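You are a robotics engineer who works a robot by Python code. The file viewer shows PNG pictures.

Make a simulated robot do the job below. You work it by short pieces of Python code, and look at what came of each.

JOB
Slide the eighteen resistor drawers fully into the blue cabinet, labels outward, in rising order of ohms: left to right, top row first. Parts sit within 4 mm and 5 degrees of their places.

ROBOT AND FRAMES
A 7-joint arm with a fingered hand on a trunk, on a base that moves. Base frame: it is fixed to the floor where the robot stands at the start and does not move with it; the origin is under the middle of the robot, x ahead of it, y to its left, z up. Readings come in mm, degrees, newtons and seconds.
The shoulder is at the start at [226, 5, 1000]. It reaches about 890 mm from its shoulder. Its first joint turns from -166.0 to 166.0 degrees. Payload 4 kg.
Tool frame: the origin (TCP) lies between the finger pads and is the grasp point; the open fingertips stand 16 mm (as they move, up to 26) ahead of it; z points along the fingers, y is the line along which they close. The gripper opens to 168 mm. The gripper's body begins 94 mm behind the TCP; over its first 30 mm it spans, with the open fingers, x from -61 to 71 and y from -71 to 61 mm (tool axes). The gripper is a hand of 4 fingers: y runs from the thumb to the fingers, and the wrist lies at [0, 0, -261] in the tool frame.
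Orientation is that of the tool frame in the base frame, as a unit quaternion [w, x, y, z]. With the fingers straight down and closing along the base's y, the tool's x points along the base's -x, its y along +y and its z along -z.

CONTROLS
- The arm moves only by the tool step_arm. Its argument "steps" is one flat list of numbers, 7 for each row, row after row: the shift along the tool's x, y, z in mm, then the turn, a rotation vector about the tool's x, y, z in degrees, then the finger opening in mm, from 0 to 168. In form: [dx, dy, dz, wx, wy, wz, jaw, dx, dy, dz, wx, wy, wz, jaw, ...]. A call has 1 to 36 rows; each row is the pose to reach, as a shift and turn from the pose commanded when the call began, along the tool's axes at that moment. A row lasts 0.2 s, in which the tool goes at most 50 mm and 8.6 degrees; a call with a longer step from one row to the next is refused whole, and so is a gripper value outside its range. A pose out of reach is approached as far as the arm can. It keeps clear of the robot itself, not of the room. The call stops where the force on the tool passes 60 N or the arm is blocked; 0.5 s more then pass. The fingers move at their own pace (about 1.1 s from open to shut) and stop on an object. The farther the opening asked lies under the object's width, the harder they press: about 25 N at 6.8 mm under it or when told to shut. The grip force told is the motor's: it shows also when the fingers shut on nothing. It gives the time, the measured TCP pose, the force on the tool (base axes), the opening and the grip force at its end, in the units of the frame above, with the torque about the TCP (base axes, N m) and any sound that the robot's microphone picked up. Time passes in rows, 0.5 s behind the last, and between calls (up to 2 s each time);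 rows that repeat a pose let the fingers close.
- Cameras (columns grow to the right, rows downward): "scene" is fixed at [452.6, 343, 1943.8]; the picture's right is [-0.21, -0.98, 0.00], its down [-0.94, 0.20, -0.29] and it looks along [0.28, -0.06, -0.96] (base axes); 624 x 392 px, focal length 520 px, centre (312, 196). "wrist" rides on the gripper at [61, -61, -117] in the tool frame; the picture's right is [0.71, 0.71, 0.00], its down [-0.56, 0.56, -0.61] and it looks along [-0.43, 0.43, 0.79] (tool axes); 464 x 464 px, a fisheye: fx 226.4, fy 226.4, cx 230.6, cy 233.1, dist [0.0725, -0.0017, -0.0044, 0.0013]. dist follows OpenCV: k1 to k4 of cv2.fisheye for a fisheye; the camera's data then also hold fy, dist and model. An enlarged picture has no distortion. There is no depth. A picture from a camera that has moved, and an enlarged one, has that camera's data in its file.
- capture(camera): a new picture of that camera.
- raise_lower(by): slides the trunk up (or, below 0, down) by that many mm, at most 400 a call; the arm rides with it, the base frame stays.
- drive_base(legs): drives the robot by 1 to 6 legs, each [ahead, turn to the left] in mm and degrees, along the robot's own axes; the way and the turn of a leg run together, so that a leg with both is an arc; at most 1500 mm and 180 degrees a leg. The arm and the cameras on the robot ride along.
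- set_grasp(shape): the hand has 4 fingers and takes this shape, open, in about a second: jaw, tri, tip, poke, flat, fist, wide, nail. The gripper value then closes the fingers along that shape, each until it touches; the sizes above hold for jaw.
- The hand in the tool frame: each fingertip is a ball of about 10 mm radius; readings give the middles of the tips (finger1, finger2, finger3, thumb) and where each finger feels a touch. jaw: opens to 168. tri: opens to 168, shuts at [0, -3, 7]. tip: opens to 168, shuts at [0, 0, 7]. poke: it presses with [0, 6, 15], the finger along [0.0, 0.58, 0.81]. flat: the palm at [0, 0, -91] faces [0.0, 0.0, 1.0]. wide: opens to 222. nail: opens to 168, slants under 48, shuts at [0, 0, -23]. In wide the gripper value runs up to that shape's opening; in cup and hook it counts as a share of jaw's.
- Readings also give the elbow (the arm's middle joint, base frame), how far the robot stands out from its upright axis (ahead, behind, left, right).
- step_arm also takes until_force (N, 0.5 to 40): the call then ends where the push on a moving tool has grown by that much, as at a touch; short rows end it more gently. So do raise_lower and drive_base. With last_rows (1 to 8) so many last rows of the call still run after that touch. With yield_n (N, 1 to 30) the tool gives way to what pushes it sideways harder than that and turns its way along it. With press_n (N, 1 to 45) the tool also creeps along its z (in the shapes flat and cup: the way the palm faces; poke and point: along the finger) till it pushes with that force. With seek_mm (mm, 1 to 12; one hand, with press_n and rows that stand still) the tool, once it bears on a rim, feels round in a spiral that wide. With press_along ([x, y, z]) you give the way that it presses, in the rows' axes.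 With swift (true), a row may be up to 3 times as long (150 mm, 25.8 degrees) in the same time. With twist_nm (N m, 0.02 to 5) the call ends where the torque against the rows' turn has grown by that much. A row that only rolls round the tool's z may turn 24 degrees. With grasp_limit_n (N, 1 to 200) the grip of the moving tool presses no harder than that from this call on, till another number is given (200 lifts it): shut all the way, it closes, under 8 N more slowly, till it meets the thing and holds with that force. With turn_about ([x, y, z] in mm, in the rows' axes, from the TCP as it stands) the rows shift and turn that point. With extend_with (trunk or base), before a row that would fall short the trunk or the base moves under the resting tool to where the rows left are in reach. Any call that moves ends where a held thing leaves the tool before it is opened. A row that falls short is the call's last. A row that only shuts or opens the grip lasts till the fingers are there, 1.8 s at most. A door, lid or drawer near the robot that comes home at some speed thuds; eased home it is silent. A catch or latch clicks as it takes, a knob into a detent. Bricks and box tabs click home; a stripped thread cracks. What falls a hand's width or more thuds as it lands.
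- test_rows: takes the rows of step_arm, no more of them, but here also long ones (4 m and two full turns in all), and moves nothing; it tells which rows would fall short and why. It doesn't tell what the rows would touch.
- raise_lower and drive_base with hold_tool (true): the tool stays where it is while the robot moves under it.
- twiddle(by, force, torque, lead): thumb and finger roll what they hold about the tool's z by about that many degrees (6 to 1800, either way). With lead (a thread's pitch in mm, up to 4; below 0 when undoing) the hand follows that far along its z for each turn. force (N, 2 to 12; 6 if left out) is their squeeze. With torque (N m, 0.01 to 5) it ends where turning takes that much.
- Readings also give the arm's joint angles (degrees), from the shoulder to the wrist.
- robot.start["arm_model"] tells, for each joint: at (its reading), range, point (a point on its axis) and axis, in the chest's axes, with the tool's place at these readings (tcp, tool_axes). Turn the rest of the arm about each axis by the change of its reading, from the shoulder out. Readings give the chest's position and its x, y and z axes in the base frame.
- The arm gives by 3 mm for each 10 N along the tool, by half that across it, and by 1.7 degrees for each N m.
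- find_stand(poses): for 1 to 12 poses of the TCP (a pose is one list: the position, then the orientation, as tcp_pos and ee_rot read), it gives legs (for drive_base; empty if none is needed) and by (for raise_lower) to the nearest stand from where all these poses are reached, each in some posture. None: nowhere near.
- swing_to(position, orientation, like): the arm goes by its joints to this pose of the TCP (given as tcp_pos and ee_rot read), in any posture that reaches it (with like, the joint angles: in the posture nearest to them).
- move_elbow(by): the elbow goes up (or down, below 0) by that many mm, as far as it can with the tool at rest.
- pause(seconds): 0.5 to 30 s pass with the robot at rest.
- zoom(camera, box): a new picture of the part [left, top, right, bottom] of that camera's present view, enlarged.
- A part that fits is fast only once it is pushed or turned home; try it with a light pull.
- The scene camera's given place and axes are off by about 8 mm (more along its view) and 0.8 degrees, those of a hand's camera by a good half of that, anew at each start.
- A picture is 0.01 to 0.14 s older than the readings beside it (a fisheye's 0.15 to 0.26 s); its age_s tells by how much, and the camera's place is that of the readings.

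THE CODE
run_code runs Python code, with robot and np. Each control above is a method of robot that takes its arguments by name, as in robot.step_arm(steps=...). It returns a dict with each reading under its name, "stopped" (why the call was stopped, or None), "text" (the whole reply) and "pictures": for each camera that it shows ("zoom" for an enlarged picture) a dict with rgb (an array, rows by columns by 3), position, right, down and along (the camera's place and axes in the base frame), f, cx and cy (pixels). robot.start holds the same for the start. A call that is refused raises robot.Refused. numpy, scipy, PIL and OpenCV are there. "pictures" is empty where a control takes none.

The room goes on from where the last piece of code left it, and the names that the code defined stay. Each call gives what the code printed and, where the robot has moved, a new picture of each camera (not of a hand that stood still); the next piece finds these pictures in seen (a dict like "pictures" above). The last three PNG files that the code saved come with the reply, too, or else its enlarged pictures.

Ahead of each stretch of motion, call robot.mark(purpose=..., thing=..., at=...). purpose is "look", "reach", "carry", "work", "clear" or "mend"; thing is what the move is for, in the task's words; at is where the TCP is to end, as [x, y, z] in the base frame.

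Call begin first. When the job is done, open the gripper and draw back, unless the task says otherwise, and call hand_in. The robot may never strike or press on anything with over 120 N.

Request:
begin()

```text
The code runs in /workdir/runs/start0.
t: 0.0
tcp_pos: [385.6, 179.2, 1228.8]
ee_rot: [0.0, -0.001, 1.0, 0.0]
ft_force: [-1.1, 0.5, 0.6]
wrist_torque: [0.02, 0.01, 0.0]
finger_gap: 168.2
finger_force: 0.2
shape: jaw
fingertips: [[93.3, 0.7, 6.4], [0.4, 93.2, 6.6], [-93.1, 0.0, 7.0], [0.5, -93.0, 6.6]]
joint angles: [-1.9, -45.7, -10.7, 77.6, 0.0, 113.1, -42.4]
elbow: [216.9, -2.5, 1342.3]
trunk travel left (down, up): [-564.0, 26.0]
robot x, y, heading: [0.3, -0.7, 0.1]
stands out: [490.0, 255.0, 285.0, 267.0]
chest position: [0.4, -1.1, 1080.2]
chest axes: [[1.0, 0.0, 0.0], [0.0, 1.0, -0.0001], [0.0, 0.0001, 1.0]]
at 0 s; pictures: scene, wrist
```

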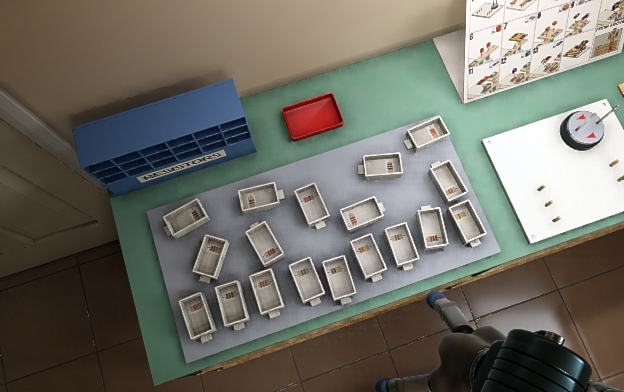

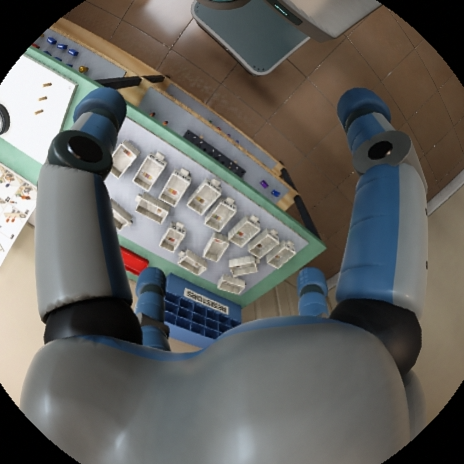

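```python
import json, os
print(robot.start.keys())
for k,v in robot.start.items():
    if k!='pictures': print(k, v)
for c,p in robot.start['pictures'].items():
    print(c, {k:(v if k!='rgb' else v.shape) for k,v in p.items()})
print([m for m in dir(robot) if not m.startswith('_')])
z=robot.zoom(camera='scene', box=[60,70,270,202])
print({k:(v if k!='rgb' else v.shape) for k,v in z['pictures']['zoom'].items()})
print(z['text'])
z2=robot.zoom(camera='scene', box=[150,170,350,350])
z3=robot.zoom(camera='scene', box=[310,110,500,300])
```

```text
dict_keys(['stopped', 'text', 't', 'tcp_pos', 'ee_rot', 'ft_force', 'wrist_torque', 'finger_gap', 'finger_force', 'shape', 'fingertips', 'joint angles', 'elbow', 'trunk travel left (down, up)', 'robot x, y, heading', 'stands out', 'chest position', 'chest axes', 'pictures', 'arm_model'])
stopped None
text t: 0.0
tcp_pos: [385.6, 179.2, 1228.8]
ee_rot: [0.0, -0.001, 1.0, 0.0]
ft_force: [-1.1, 0.5, 0.6]
wrist_torque: [0.02, 0.01, 0.0]
finger_gap: 168.2
finger_force: 0.2
shape: jaw
fingertips: [[93.3, 0.7, 6.4], [0.4, 93.2, 6.6], [-93.1, 0.0, 7.0], [0.5, -93.0, 6.6]]
joint angles: [-1.9, -45.7, -10.7, 77.6, 0.0, 113.1, -42.4]
elbow: [216.9, -2.5, 1342.3]
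trunk travel left (down, up): [-564.0, 26.0]
robot x, y, heading: [0.3, -0.7, 0.1]
stands out: [490.0, 255.0, 285.0, 267.0]
chest position: [0.4, -1.1, 1080.2]
chest axes: [[1.0, 0.0, 0.0], [0.0, 1.0, -0.0001], [0.0, 0.0001, 1.0]]
t 0.0
tcp_pos [385.6, 179.2, 1228.8]
ee_rot [0.0, -0.001, 1.0, 0.0]
ft_force [-1.1, 0.5, 0.6]
wrist_torque [0.02, 0.01, 0.0]
finger_gap 168.2
finger_force 0.2
shape jaw
fingertips [[93.3, 0.7, 6.4], [0.4, 93.2, 6.6], [-93.1, 0.0, 7.0], [0.5, -93.0, 6.6]]
joint angles [-1.9, -45.7, -10.7, 77.6, 0.0, 113.1, -42.4]
elbow [216.9, -2.5, 1342.3]
trunk travel left (down, up) [-564.0, 26.0]
robot x, y, heading [0.3, -0.7, 0.1]
stands out [490.0, 255.0, 285.0, 267.0]
chest position [0.4, -1.1, 1080.2]
chest axes [[1.0, 0.0, 0.0], [0.0, 1.0, -0.0001], [0.0, 0.0001, 1.0]]
arm_model {'at': [-1.88, -45.7, -10.65, 77.57, 0.01, 113.08, -42.42], 'range': [[-164.0, 164.0], [-135.0, 135.0], [-84.0, 118.0], [2.0, 147.0], [-84.0, 84.0], [-115.0, 115.0], [-172.0, 172.0]], 'point': [[60.0, -0.1, -159.7], [225.9, 5.4, -79.7], [225.9, 5.4, 0.1], [217.0, -4.4, 264.5], [338.8, 128.9, 380.5], [385.2, 179.7, 409.8], [385.2, 179.7, 339.8]], 'axis': [[0.0, 0.0001, -1.0], [0.0, 0.0001, -1.0], [-0.7383, 0.6744, 0.0001], [-0.7383, 0.6744, 0.0001], [0.2644, 0.2896, -0.9199], [-0.7382, 0.6746, 0.0001], [0.0, 0.0002, -1.0]], 'slides': [False, False, False, False, False, False, False], 'tcp': [385.2, 179.8, 149.1], 'tool_axes': [[-1.0, 0.0, 0.0], [0.0, 1.0, 0.0002], [0.0, 0.0002, -1.0]]}
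scene {'position': array([ 452.6,  343. , 1943.8]), 'right': array([-0.2085, -0.978 ,  0.    ]), 'down': array([-0.9362,  0.1996, -0.2893]), 'along': array([ 0.283 , -0.0603, -0.9572]), 'f': 520.5, 'cx': 312.0, 'cy': 196.0, 'age_s': 0.104, 'rgb': (392, 624, 3)}
wrist {'position': array([ 324.7,  117.4, 1345.1]), 'right': array([-7.062e-01,  7.080e-01,  2.000e-04]), 'down': array([0.5589, 0.5573, 0.6141]), 'along': array([ 0.4347,  0.4339, -0.7892]), 'f': 226.4, 'cx': 230.6, 'cy': 233.1, 'fy': 226.4, 'dist': array([ 0.0725, -0.0017, -0.0044,  0.0013]), 'model': 'fisheye', 'age_s': 0.202, 'rgb': (464, 464, 3)}
['Refused', 'start']
{'position': array([ 452.6,  343. , 1943.8]), 'right': array([-0.2085, -0.978 ,  0.    ]), 'down': array([-0.9362,  0.1996, -0.2893]), 'along': array([ 0.283 , -0.0603, -0.9572]), 'f': 1545.6, 'cx': 748.5, 'cy': 374.2, 'age_s': 0.104, 'rgb': (392, 624, 3)}
2.97 times; it has an f, cx and cy of its own
at 0 s; pictures: 002_zoom.png, 003_zoom.png, 004_zoom.png
```

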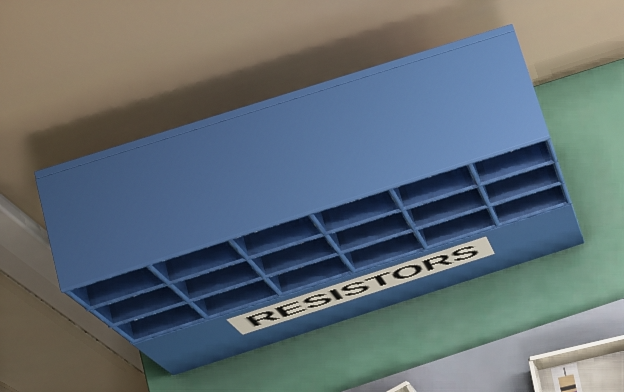

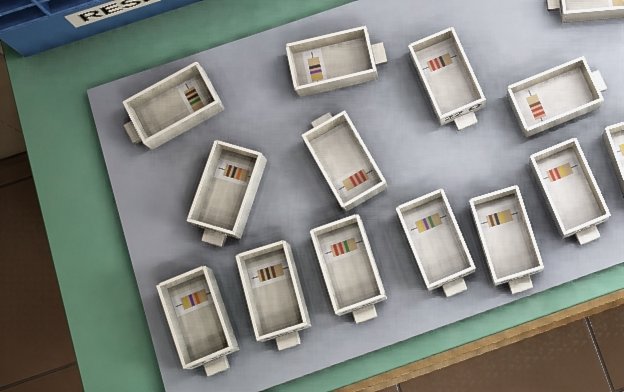

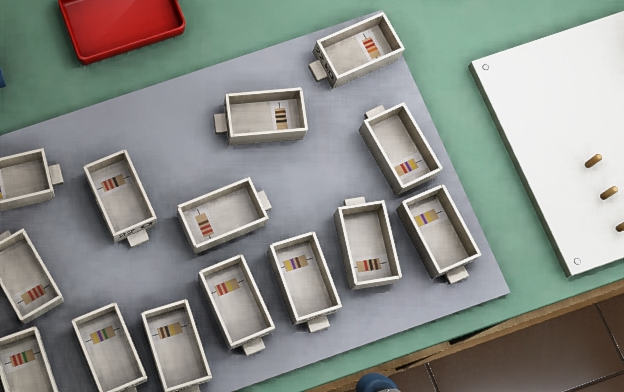

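```python
from PIL import Image, ImageDraw
import cv2
px={'A':(197,316),'B':(232,304),'C':(266,292),'D':(306,280),'E':(339,278),'F':(368,256),'G':(402,245),'H':(432,227),'I':(467,222),
'J':(210,257),'K':(264,243),'L':(362,214),'M':(448,181),'N':(186,217),'O':(259,198),'P':(311,204),'Q':(381,165),'R':(426,133)}
Z={}
for k,(u,v) in px.items():
    z=robot.zoom(camera='scene', box=[u-52,v-33,u+52,v+33])
    Z[k]=z['pictures']['zoom']
print(z['text'], Z['A']['rgb'].shape)
ks=list(px)
for i in range(3):
    tiles=[]
    for k in ks[i*6:i*6+6]:
        im=Z[k]['rgb']; h,w=im.shape[:2]
        t=im[:, w//2-196:w//2+196].copy()
        t=cv2.resize(t,None,fx=1.3,fy=1.3,interpolation=cv2.INTER_CUBIC)
        cv2.putText(t,k,(5,30),cv2.FONT_HERSHEY_SIMPLEX,1,(255,0,0),2)
        tiles.append(t)
    Image.fromarray(np.vstack([np.hstack(tiles[:3]),np.hstack(tiles[3:])])).save(f'm{i}.png')
```

```text
5.94 times; it has an f, cx and cy of its own (392, 624, 3)
at 0 s; pictures: m0.png, m1.png, m2.png
```

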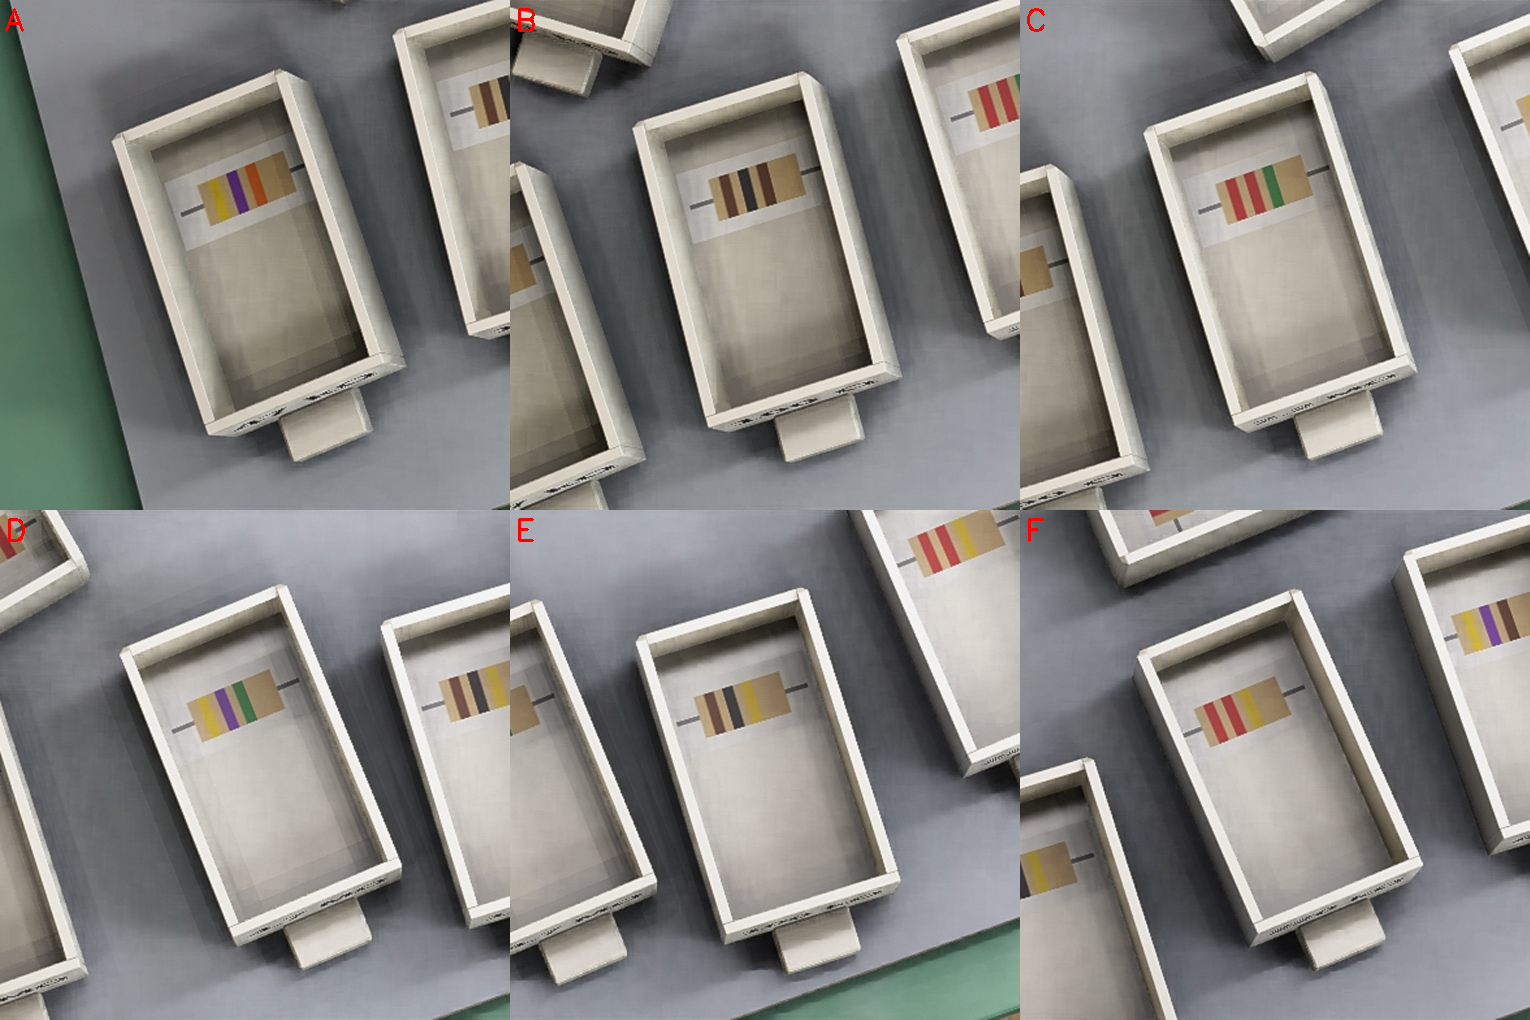

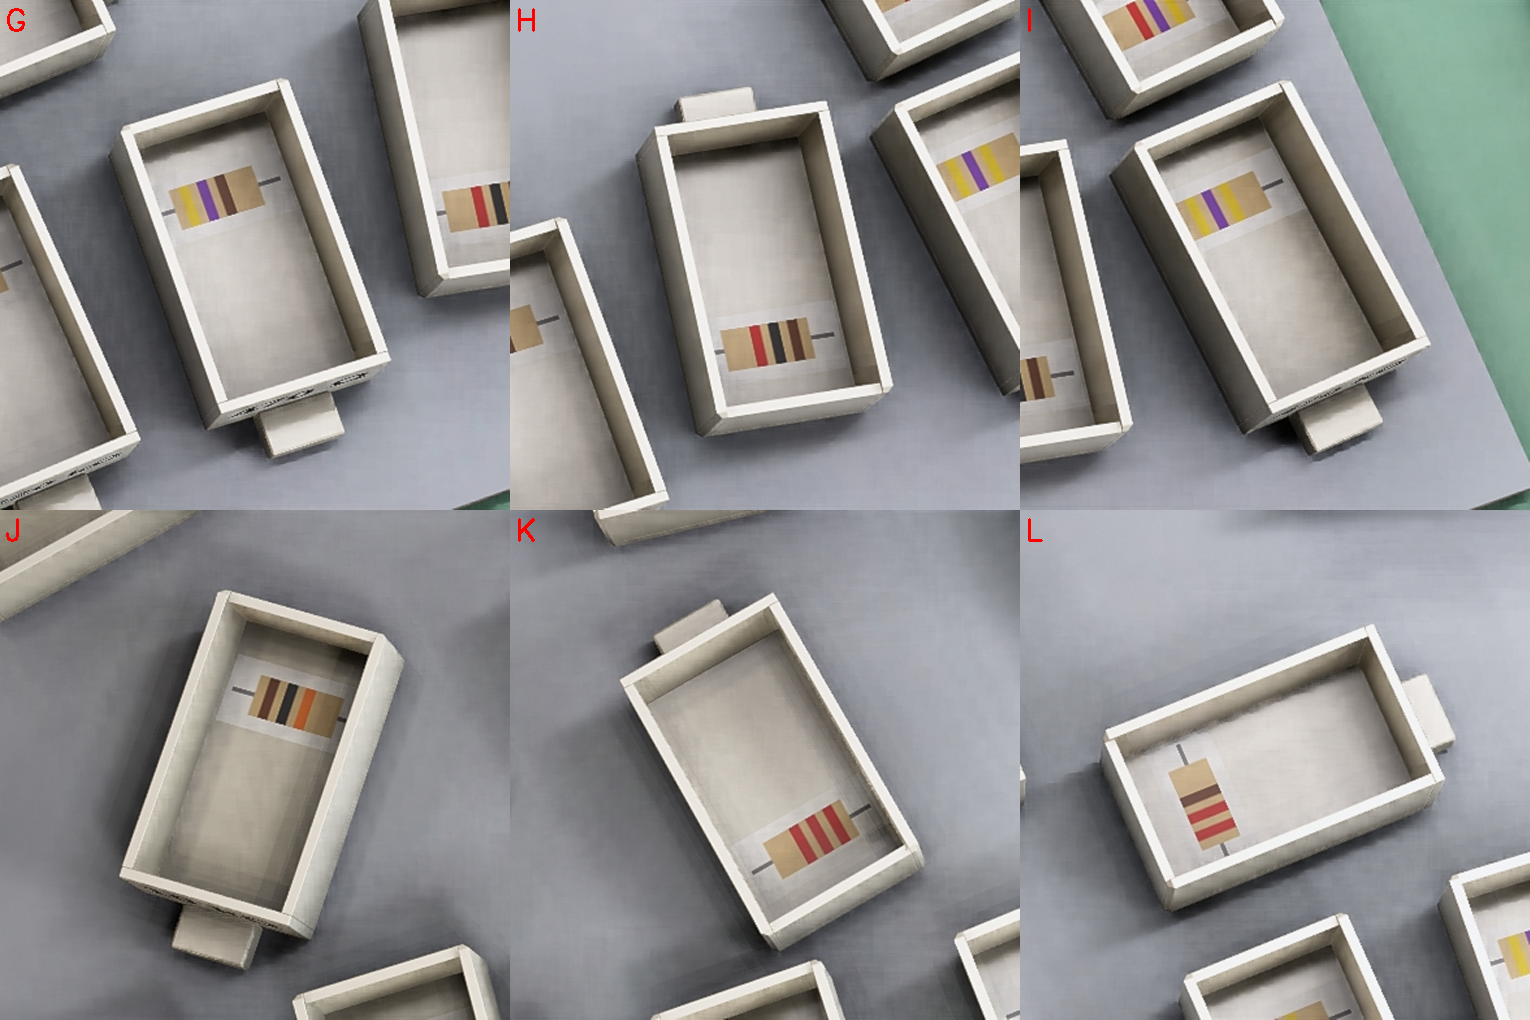

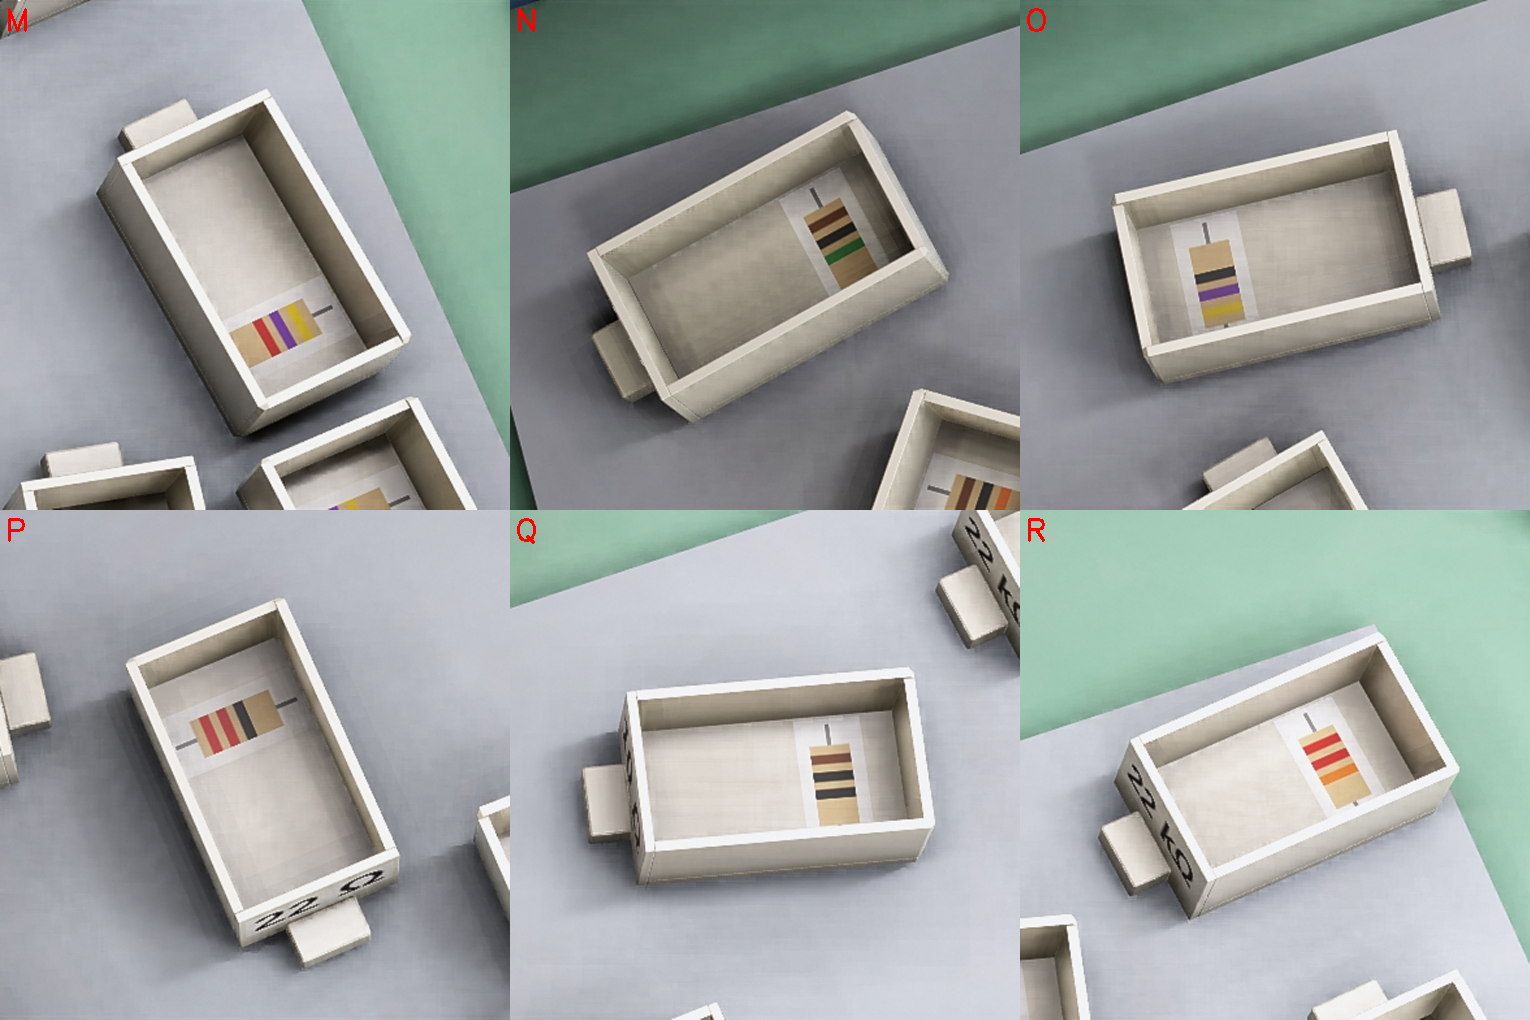

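```python
W0={}
for n,b in {'cab':[150,260,260,370],'l':[200,200,320,320],'m':[130,140,250,260]}.items():
    z=robot.zoom(camera='wrist', box=b); W0[n]=z['pictures']['zoom']
    print(z['text'], {k:(v if k!='rgb' else v.shape) for k,v in W0[n].items()})
def save(im,name,s=2):
    Image.fromarray(cv2.resize(im,None,fx=s,fy=s,interpolation=cv2.INTER_CUBIC)).save(name)
for n in W0: save(W0[n]['rgb'],f'w_{n}.png')
```

```text
3.55 times; it has an f, cx and cy of its own {'position': array([ 324.7,  117.4, 1345.1]), 'right': array([-7.062e-01,  7.080e-01,  2.000e-04]), 'down': array([0.5589, 0.5573, 0.6141]), 'along': array([ 0.4347,  0.4339, -0.7892]), 'f': 804.5, 'cx': 338.5, 'cy': -96.5, 'age_s': 0.202, 'rgb': (464, 464, 3)}
3.59 times; it has an f, cx and cy of its own {'position': array([ 324.7,  117.4, 1345.1]), 'right': array([-7.062e-01,  7.080e-01,  2.000e-04]), 'down': array([0.5589, 0.5573, 0.6141]), 'along': array([ 0.4347,  0.4339, -0.7892]), 'f': 812.9, 'cx': 114.7, 'cy': 124.4, 'age_s': 0.202, 'rgb': (464, 464, 3)}
3.52 times; it has an f, cx and cy of its own {'position': array([ 324.7,  117.4, 1345.1]), 'right': array([-7.062e-01,  7.080e-01,  2.000e-04]), 'down': array([0.5589, 0.5573, 0.6141]), 'along': array([ 0.4347,  0.4339, -0.7892]), 'f': 797.1, 'cx': 392.1, 'cy': 363.2, 'age_s': 0.202, 'rgb': (464, 464, 3)}
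at 0 s; pictures: w_cab.png, w_l.png, w_m.png
```

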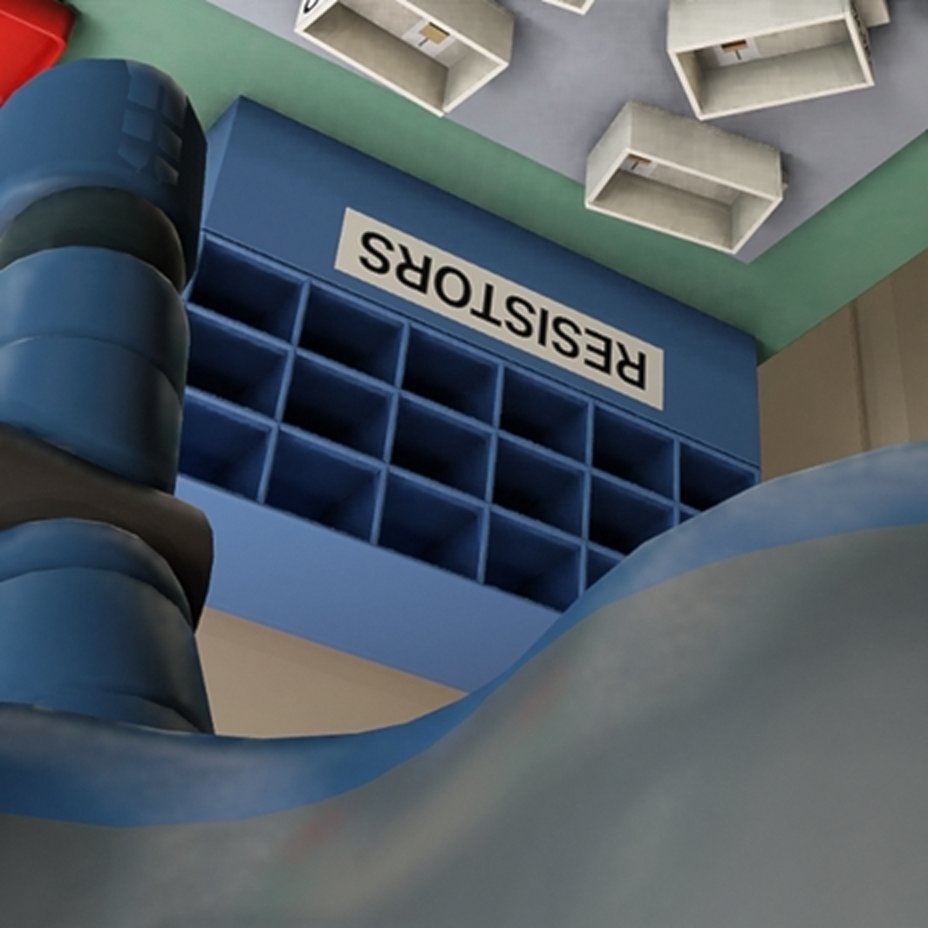

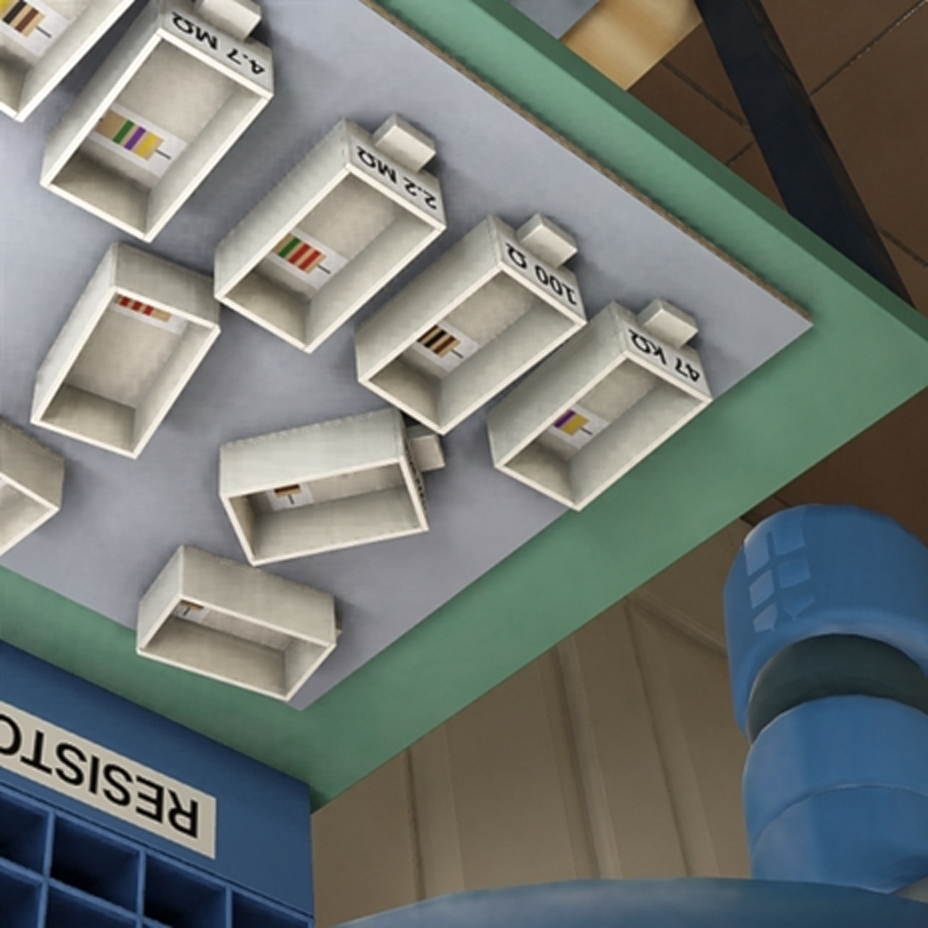

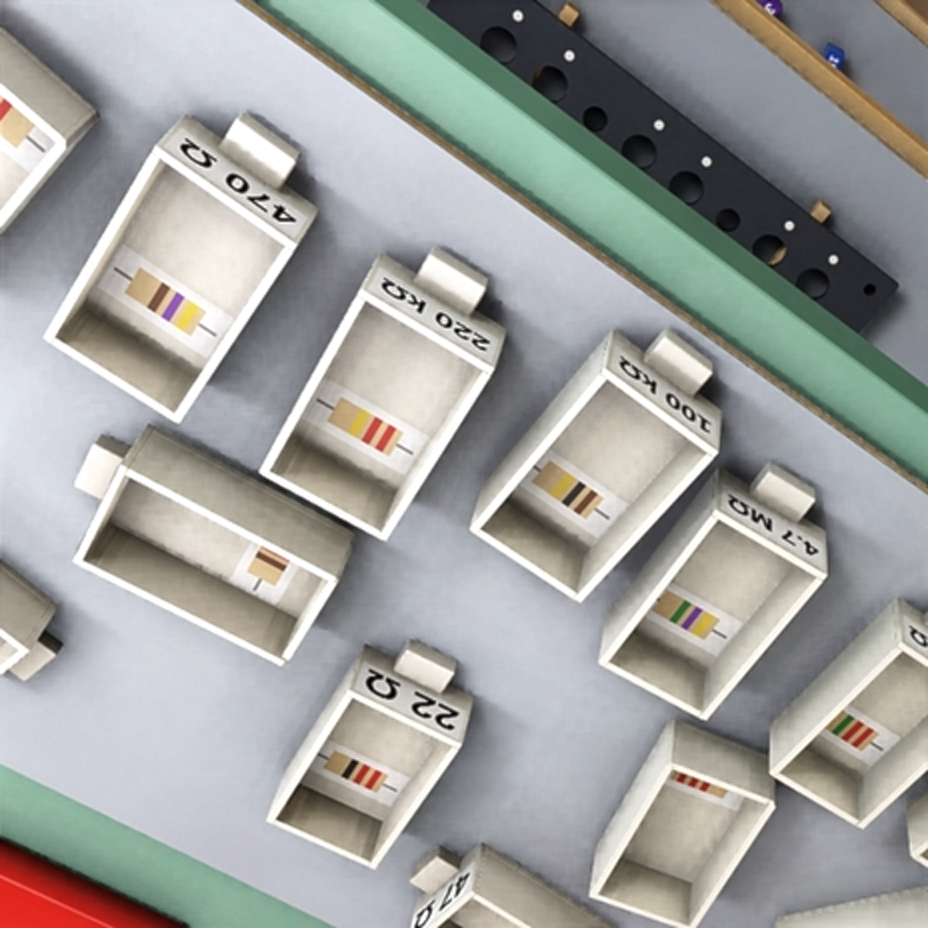

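```python
from scipy.spatial.transform import Rotation as Rot
from scipy.optimize import least_squares
np.set_printoptions(precision=2,suppress=True,linewidth=160)
def camR(p):
    R=np.array([p['right'],p['down'],p['along']],float).T
    u,s,vt=np.linalg.svd(R); return u@vt
def ray(p,u,v):
    d=camR(p)@np.array([(u-p['cx'])/p['f'],(v-p['cy'])/p['f'],1.]); return np.array(p['position'],float),d/np.linalg.norm(d)
def tri(rs):
    A=np.zeros((3,3));b=np.zeros(3)
    for o,d in rs:
        M=np.eye(3)-np.outer(d,d);A+=M;b+=M@o
    X=np.linalg.solve(A,b)
    return X,[np.linalg.norm(np.cross(X-o,d)) for o,d in rs]
def onz(r,z):
    o,d=r; return o+d*(z-o[2])/d[2]
mc={'A':[(112,136),(279,69),(385,350),(208,424)],
'B':[(633,123),(803,72),(890,362),(707,417)],
'C':[(1144,129),(1312,71),(1410,352),(1232,417)],
'D':[(120,651),(283,584),(401,859),(230,930)],
'E':[(636,638),(806,588),(899,871),(721,927)],
'F':[(1138,652),(1297,589),(1421,857),(1255,925)],
'G':[(122,128),(286,78),(388,350),(217,404)],
'H':[(891,393),(720,418),(654,128),(826,101)],
'I':[(1135,143),(1287,80),(1430,341),(1270,407)],
'J':[(220,589),(386,634),(291,925),(120,875)],
'K':[(918,845),(762,936),(620,683),(774,593)],
'L':[(1169,896),(1104,733),(1372,625),(1444,782)],
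'M':[(411,337),(260,411),(117,159),(267,89)],
'N':[(850,110),(931,249),(665,401),(587,253)],
'O':[(1146,359),(1112,194),(1396,130),(1434,291)],
'P':[(126,662),(283,598),(399,849),(236,914)],
'Q':[(913,667),(933,826),(644,853),(628,692)],
'R':[(1381,631),(1459,771),(1205,880),(1132,738)]}
SC={}
for k,c in mc.items():
    i=ks.index(k)%6; ox,oy=(i%3)*510,(i//3)*510
    SC[k]=[((u-ox+.5)/1.3+116,(v-oy+.5)/1.3) for u,v in c]
wc={('l','A'):[(579,511),(492,466),(628,349),(712,399)],
('l','B'):[(441,433),(357,383),(501,267),(586,322)],
('l','C'):[(308,352),(215,298),(350,168),(446,228)],
('l','D'):[(148,243),(40,182),(162,27),(273,96)],
('m','E'):[(580,602),(470,528),(606,372),(718,452)],
('m','F'):[(386,542),(260,470),(363,293),(495,369)],
('m','G'):[(178,422),(44,338),(160,152),(298,243)],
('m','P'):[(373,869),(266,821),(352,690),(463,742)],
('l','N'):[(136,652),None,None,(290,701)],
}
for (n,k),c in wc.items():
    for j,q in enumerate(c):
        if q is None or k=='N': continue
        X,e=tri([ray(Z[k],*SC[k][j]),ray(W0[n],q[0]/2,q[1]/2)])
        print(k,j,X,np.round(e,1))
```

```text
A 0 [601.93 596.34 851.  ] [11.4 11.4]
A 1 [611.83 550.47 847.78] [10.3 10.3]
A 2 [530.28 533.22 852.25] [12.5 12.5]
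A 3 [521.83 580.94 852.02] [11.8 11.8]
B 0 [615.12 519.32 847.68] [11. 11.]
B 1 [619.68 471.98 848.67] [10.4 10.4]
B 2 [536.92 461.13 856.16] [11.6 11.6]
B 3 [533.21 511.09 850.82] [11.7 11.7]
C 0 [623.92 446.19 846.53] [11. 11.]
C 1 [630.32 398.92 846.25] [11. 11.]
C 2 [548.3  386.82 852.64] [12.2 12.2]
C 3 [542.06 435.68 849.93] [11.5 11.5]
D 0 [629.15 361.3  845.41] [10.9 10.9]
D 1 [639.34 314.06 840.46] [10.8 10.8]
D 2 [556.84 298.59 844.82] [12.1 12.1]
D 3 [547.84 346.62 847.41] [11.4 11.4]
E 0 [622.77 290.27 842.09] [11.1 11.1]
E 1 [627.85 241.36 838.71] [10.9 10.9]
E 2 [544.77 234.67 844.17] [11.9 11.9]
E 3 [540.31 283.89 843.03] [11.3 11.3]
F 0 [654.63 222.63 838.37] [11.2 11.2]
F 1 [665.44 173.61 831.39] [10.4 10.4]
F 2 [582.75 159.43 835.4 ] [11.5 11.5]
F 3 [573.   208.27 837.2 ] [11.5 11.5]
G 0 [669.71 141.68 830.93] [10.5 10.5]
G 1 [675.94  91.56 827.22] [10. 10.]
G 2 [593.08  84.8  826.38] [11.5 11.5]
G 3 [587.56 134.54 826.31] [11.1 11.1]
P 0 [792.49 317.52 838.91] [10.6 10.6]
P 1 [803.24 269.43 836.88] [10.5 10.5]
P 2 [721.68 253.78 836.71] [11.9 11.9]
P 3 [712.49 302.34 835.77] [11.7 11.7]
at 0 s; pictures: none, as the robot has not moved
```

```python
ZC={}
for n,b in {'c0':[68,120,172,200],'c1':[120,120,224,186],'c2':[165,72,269,165],'hand':[360,280,530,392]}.items():
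    z=robot.zoom(camera='scene', box=b); ZC[n]=z['pictures']['zoom']; print(z['text'])
save(ZC['c0']['rgb'],'c0.png',2);save(ZC['c2']['rgb'],'c2.png',2);save(ZC['hand']['rgb'],'hand.png',2)
```

```text
4.90 times; it has an f, cx and cy of its own
5.94 times; it has an f, cx and cy of its own
4.21 times; it has an f, cx and cy of its own
3.50 times; it has an f, cx and cy of its own
at 0 s; pictures: c0.png, c2.png, hand.png
```

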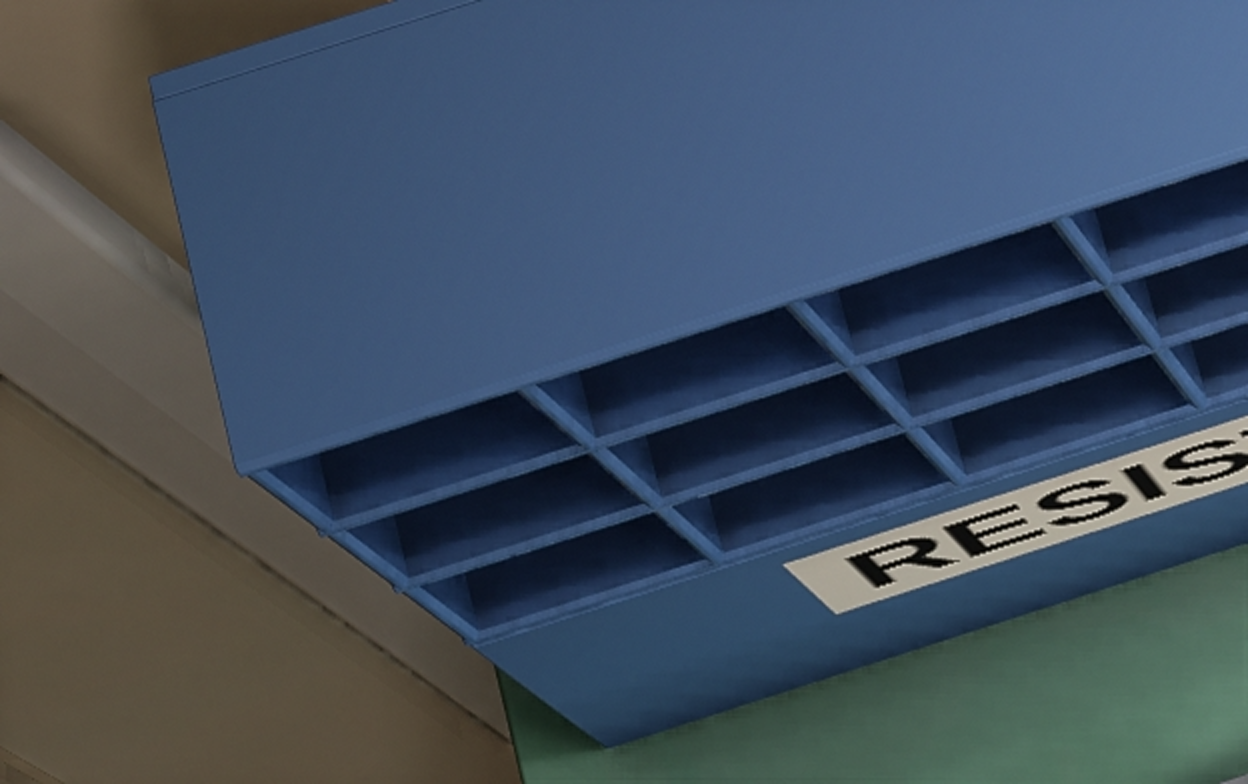

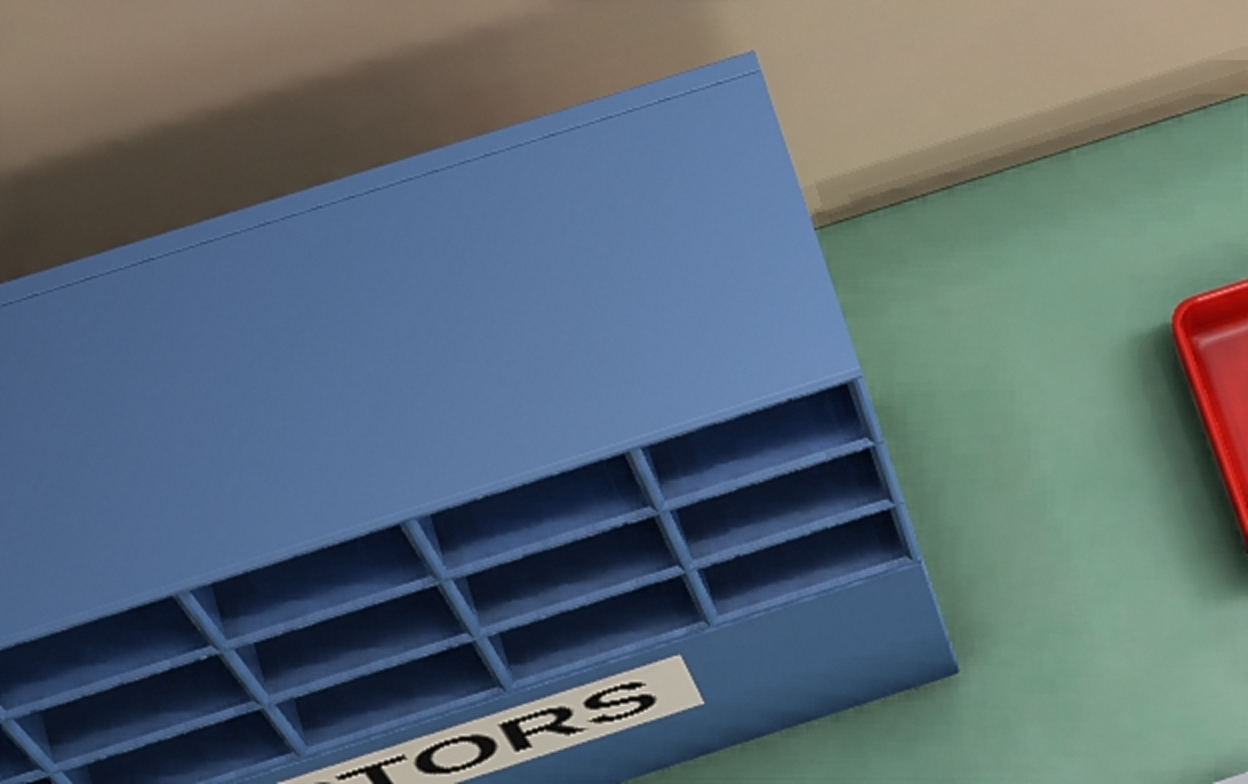

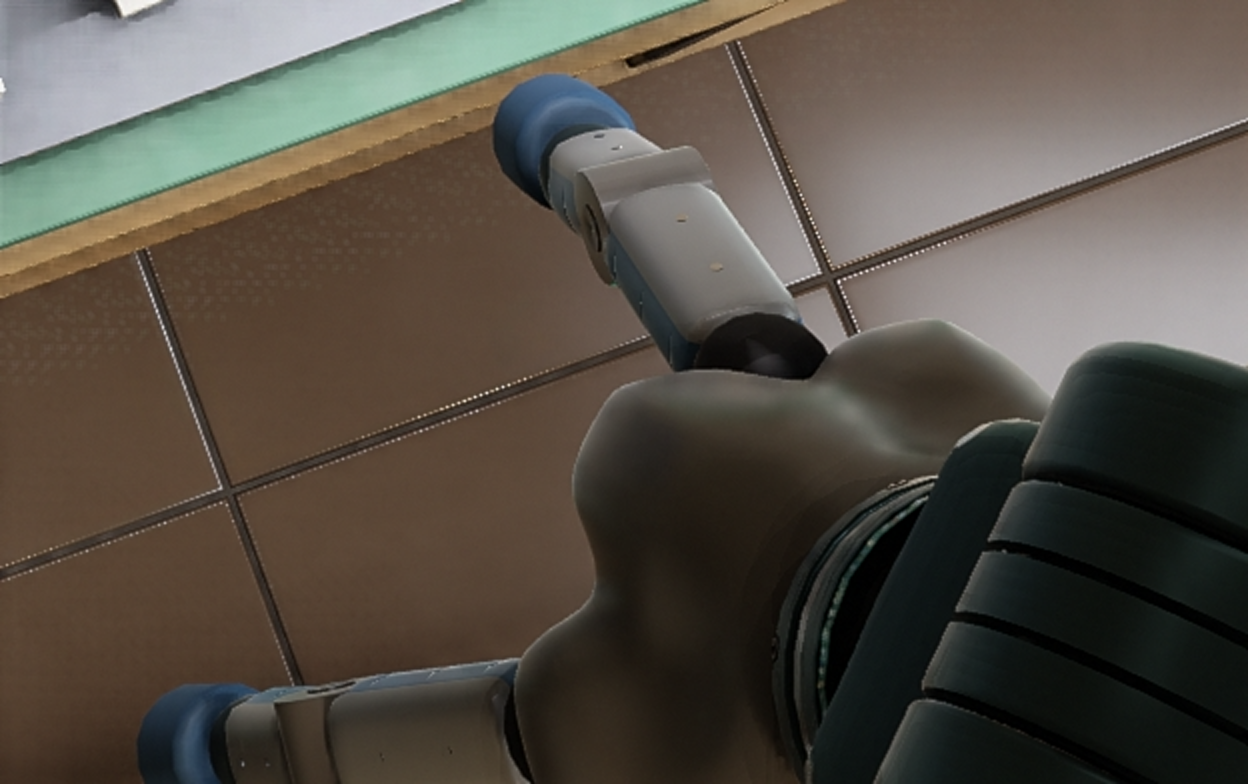

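```python
def q2R(q): return Rot.from_quat([q[1],q[2],q[3],q[0]]).as_matrix()
def R2q(R):
    x,y,z,w=Rot.from_matrix(R).as_quat(); return [float(w),float(x),float(y),float(z)]
def Rz(a): 
    c,s=np.cos(np.radians(a)),np.sin(np.radians(a)); return np.array([[c,-s,0],[s,c,0],[0,0,1.]])
def corr(p,d):
    # camera pose with a correction d (in camera axes: shift mm, turn deg)
    R=camR(p); return np.array(p['position'],float)+R@d[:3], R@Rot.from_rotvec(np.radians(d[3:6])).as_matrix()
def proj(p,d,X):
    o,R=corr(p,d); c=(np.atleast_2d(X)-o)@R
    if p.get('model')=='fisheye':
        r=np.hypot(c[:,0],c[:,1]); th=np.arctan2(r,c[:,2]); k=p['dist']
        td=th*(1+k[0]*th**2+k[1]*th**4+k[2]*th**6+k[3]*th**8)
        return np.c_[p['cx']+p['f']*td*c[:,0]/r,p['cy']+p['f']*td*c[:,1]/r]
    return np.c_[p['cx']+p['f']*c[:,0]/c[:,2],p['cy']+p['f']*c[:,1]/c[:,2]]
def ray2(p,d,u,v):
    o,R=corr(p,d); w=R@np.array([(u-p['cx'])/p['f'],(v-p['cy'])/p['f'],1.]); return o,w/np.linalg.norm(w)
# drawer frame: origin front face middle at rim height, X toward its back, Y left
def dcorn(pose,W,L,zt):
    loc=np.array([[L,W/2,0],[L,-W/2,0],[0,-W/2,0],[0,W/2,0]])
    return loc@Rz(pose[2]).T+[pose[0],pose[1],zt]
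wc.pop(('l','N'),None)
wc[('l','N')]=[(136,652),(183,546) and None,None,None] if False else [None]*4
wc[('cab','N')]=[None]*4
wc[('l','K')]=[(99,289),(221,330),(136,458),(30,422)][0:0]+[None]*4
grid={('c0',0,2):(330,530),('c0',0,1):(404,587),('c0',0,0):(476,640),('c0',1,2):(594,446),('c0',1,1):(659,505),('c0',1,0):(722,561),
('c0',2,2):(853,365),('c0',2,1):(909,425),('c0',2,0):(962,483),('c0',3,2):(1108,284),('c0',3,1):(1155,346),('c0',3,0):(1203,406),
('c2',6,2):(879,441),('c2',6,1):(898,502),('c2',6,0):(917,560),('c2',5,2):(661,510),('c2',5,1):(688,569),('c2',5,0):(713,624),
('c2',4,2):(440,579),('c2',4,1):(474,636),('c2',4,0):(508,690),('c2',3,2):(218,649),('c2',3,1):(262,704),('c2',3,0):(303,756),
('cab',6,0):(205,232),('cab',5,0):(307,278),('cab',4,0):(408,321),('cab',3,0):(501,363),('cab',2,0):(591,401),('cab',1,0):(677,437),('cab',0,0):(757,470),
('cab',5,1):(293,347),('cab',4,1):(397,390),('cab',3,1):(495,432),('cab',2,1):(587,470),('cab',1,1):(676,503),
('cab',5,2):(277,423),('cab',4,2):(386,466),('cab',3,2):(489,507),('cab',2,2):(585,543)}
other={('c0','sTL'):(783,565),('c0','sBL'):(837,614),('c0','pL'):(607,747),('c0','tL'):(149,77),('c2','sTR'):(681,655),('c2','sBR'):(704,703),('c2','pR'):(959,673),('c2','tR'):(754,51),
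('cab','sTR'):(334,268),('cab','sBR'):(346,207),('cab','sTL'):(663,410),('cab','sBL'):(664,350),('cab','pR'):(241,95),('cab','pL'):(757,337)}
def init_pose(k,zt=840):
    P=np.array([onz(ray(Z[k],*c),zt) for c in SC[k]])
    f=(P[2]+P[3])/2;b=(P[0]+P[1])/2; return [f[0],f[1],np.degrees(np.arctan2(b[1]-f[1],b[0]-f[0]))]
def unpack(x):
    return dict(ds=x[0:6],dw=x[6:12],W=x[12],L=x[13],zt=x[14],cab=x[15:18],pu=x[18],pz=x[19],z0=x[20],ztab=x[21],hw=x[22],D=x[23],sw=x[24],s0=x[25],s1=x[26],dp=x[27],poses=x[28:].reshape(-1,3))
def cabX(m,d,y,z): return Rz(m['cab'][2])@np.array([d,y,0])+[m['cab'][0],m['cab'][1],z]
def res(x):
    m=unpack(x); r=[]
    for i,k in enumerate(ks):
        r.append((proj(Z[k],m['ds'],dcorn(m['poses'][i],m['W'],m['L'],m['zt']))-np.array(SC[k])).ravel()/1.2)
    for (n,k),c in wc.items():
        P=proj(W0[n],m['dw'],dcorn(m['poses'][ks.index(k)],m['W'],m['L'],m['zt']))
        for j,q in enumerate(c):
            if q is not None: r.append((P[j]-(np.array(q)+.5)/2)/0.7)
    def cam(n): return (W0[n],m['dw']) if n in W0 else (ZC[n],m['ds'])
    for (n,i,j),q in grid.items():
        r.append((proj(*cam(n),cabX(m,0,(3-i)*m['pu'],m['z0']+j*m['pz']))[0]-(np.array(q)+.5)/2)/1.0)
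    for (n,t),q in other.items():
        s=1 if t[-1]=='L' else -1
        X={'s':lambda:cabX(m,m['dp'],s*m['sw'],m['s1'] if t[1]=='T' else m['s0']),'p':lambda:cabX(m,m['dp'],s*m['hw'],m['ztab']),'t':lambda:cabX(m,m['D'],s*m['hw'],m['z0']+3*m['pz']+1.5)}[t[0]]()
        r.append((proj(*cam(n),X)[0]-(np.array(q)+.5)/2)/0.8)
    r.append(m['ds']/[5,5,9,.5,.5,.5]); r.append(m['dw']/[2.5,2.5,4,.3,.3,.3]); r.append([m['dp']/1.0])
    return np.concatenate(r)
x0=np.r_[np.zeros(12),50,85,840,900,530,0,55,45,880,800,168,90,90,840,870,0,np.ravel([init_pose(k) for k in ks])]
s=least_squares(res,x0,loss='soft_l1'); m=unpack(s.x)
print('rms',np.sqrt(np.mean(s.fun**2)))
sd=unpack(np.sqrt(np.diag(np.linalg.inv(s.jac.T@s.jac))))
for k in m:
    if k!='poses': print(k,np.round(m[k],2),np.round(sd[k],2))
for i,k in enumerate(ks): print(k,m['poses'][i])
P0=robot.start['pictures']['scene']
for n,q in {'tabFL':(155,385),'tabFR':(624,224),'tabBR':(430,39),'tabL':(110,195),'matFL':(187,363),'matFR':(500,251),'matBR':(440,114),'matBL':(147,210),'board':(532,243),'board2':(483,140),'tray':(293,142),'tray2':(344,125),'poster':(464,102)}.items():
    print(n,onz(ray2(P0,m['ds'],*q),m['ztab']))
```

```text
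rms 1.1005740948828864
ds [ 2.26  1.56 -5.74 -0.82 -0.81  0.38] [4.11 3.98 8.72 0.17 0.15 0.27]
dw [-0.11  0.39  1.72 -0.28  0.04 -0.02] [2.33 2.52 4.08 0.19 0.2  0.23]
W 49.25 0.74
L 82.79 1.24
zt 843.63 9.06
cab [888.77 559.07   6.59] [8.62 7.32 0.28]
pu 55.07 0.85
pz 37.55 0.59
z0 886.14 8.92
ztab 805.48 10.1
hw 166.71 2.59
D 89.12 1.45
sw 99.32 1.54
s0 840.77 9.62
s1 876.67 9.14
dp -1.57 0.44
A [522.21 573.87  10.36]
B [531.29 501.62   5.27]
C [540.43 424.41   7.02]
D [546.42 333.66   9.96]
E [535.38 269.28   4.49]
F [568.34 194.02   9.96]
G [577.05 121.73   4.69]
H [677.97  48.13 176.74]
I [595.32 -34.93  10.72]
J [642.6  552.44 -27.99]
K [ 720.96  426.5  -161.76]
L [707.95 152.38  99.86]
M [ 772.96   -4.3  -166.79]
N [762.66 612.05 -71.61]
O [787.4  365.31  91.12]
P [706.5  287.29  10.79]
Q [805.57 161.23 -97.19]
R [845.83  39.67 -78.28]
tabFL [443.85 694.55 805.48]
tabFR [ 560.01 -376.18  805.48]
tabBR [1107.73  -83.44  805.48]
tabL [875.55 743.02 805.48]
matFL [473.01 622.92 805.48]
matFR [560.58 -88.86 805.48]
matBR [906.29 -51.32 805.48]
matBL [821.67 663.9  805.48]
board [ 562.64 -163.17  805.48]
board2 [ 820.44 -130.97  805.48]
tray [912.24 305.38 805.48]
tray2 [928.37 178.29 805.48]
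poster [ 923.99 -115.95  805.48]
at 0 s; pictures: none, as the robot has not moved
```

```python
for n,b in {'base':[170,0,400,130],'under':[60,40,220,200],'under2':[200,120,350,270]}.items():
    z=robot.zoom(camera='wrist', box=b); W0[n]=z['pictures']['zoom']
    save(W0[n]['rgb'],f'w_{n}.png'); print(z['text'])
def Rtool(psi,tilt=0):
    # fingers down, tool y along heading psi; tilt>0 leans the fingers forward
    R=np.array([[0,1,0],[1,0,0],[0,0,-1.]]).T
    return Rz(psi)@Rot.from_euler('y',-tilt,degrees=True).as_matrix()@R
print(Rtool(0,30))
poses=[]
for k in 'RMINAE':
    p=m['poses'][ks.index(k)]; poses.append([p[0],p[1],843]+R2q(Rtool(p[2])))
for y in (137,-137):
    for z in (995,920):
        poses.append(list(cabX(m,-45,y,z))+R2q(Rtool(6.6)))
poses=[[float(v) for v in p] for p in poses]
print(robot.find_stand(poses=poses))
```

```text
0.81 times; it has an f, cx and cy of its own
1.73 times; it has an f, cx and cy of its own
2.70 times; it has an f, cx and cy of its own
[[ 0.    0.87  0.5 ]
 [ 1.    0.    0.  ]
 [ 0.    0.5  -0.87]]
{'stopped': None, 'text': 'legs: None\nby: None', 'legs': None, 'by': None, 'pictures': {}}
at 0 s; pictures: scene, wrist, w_base.png, w_under.png, w_under2.png
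```

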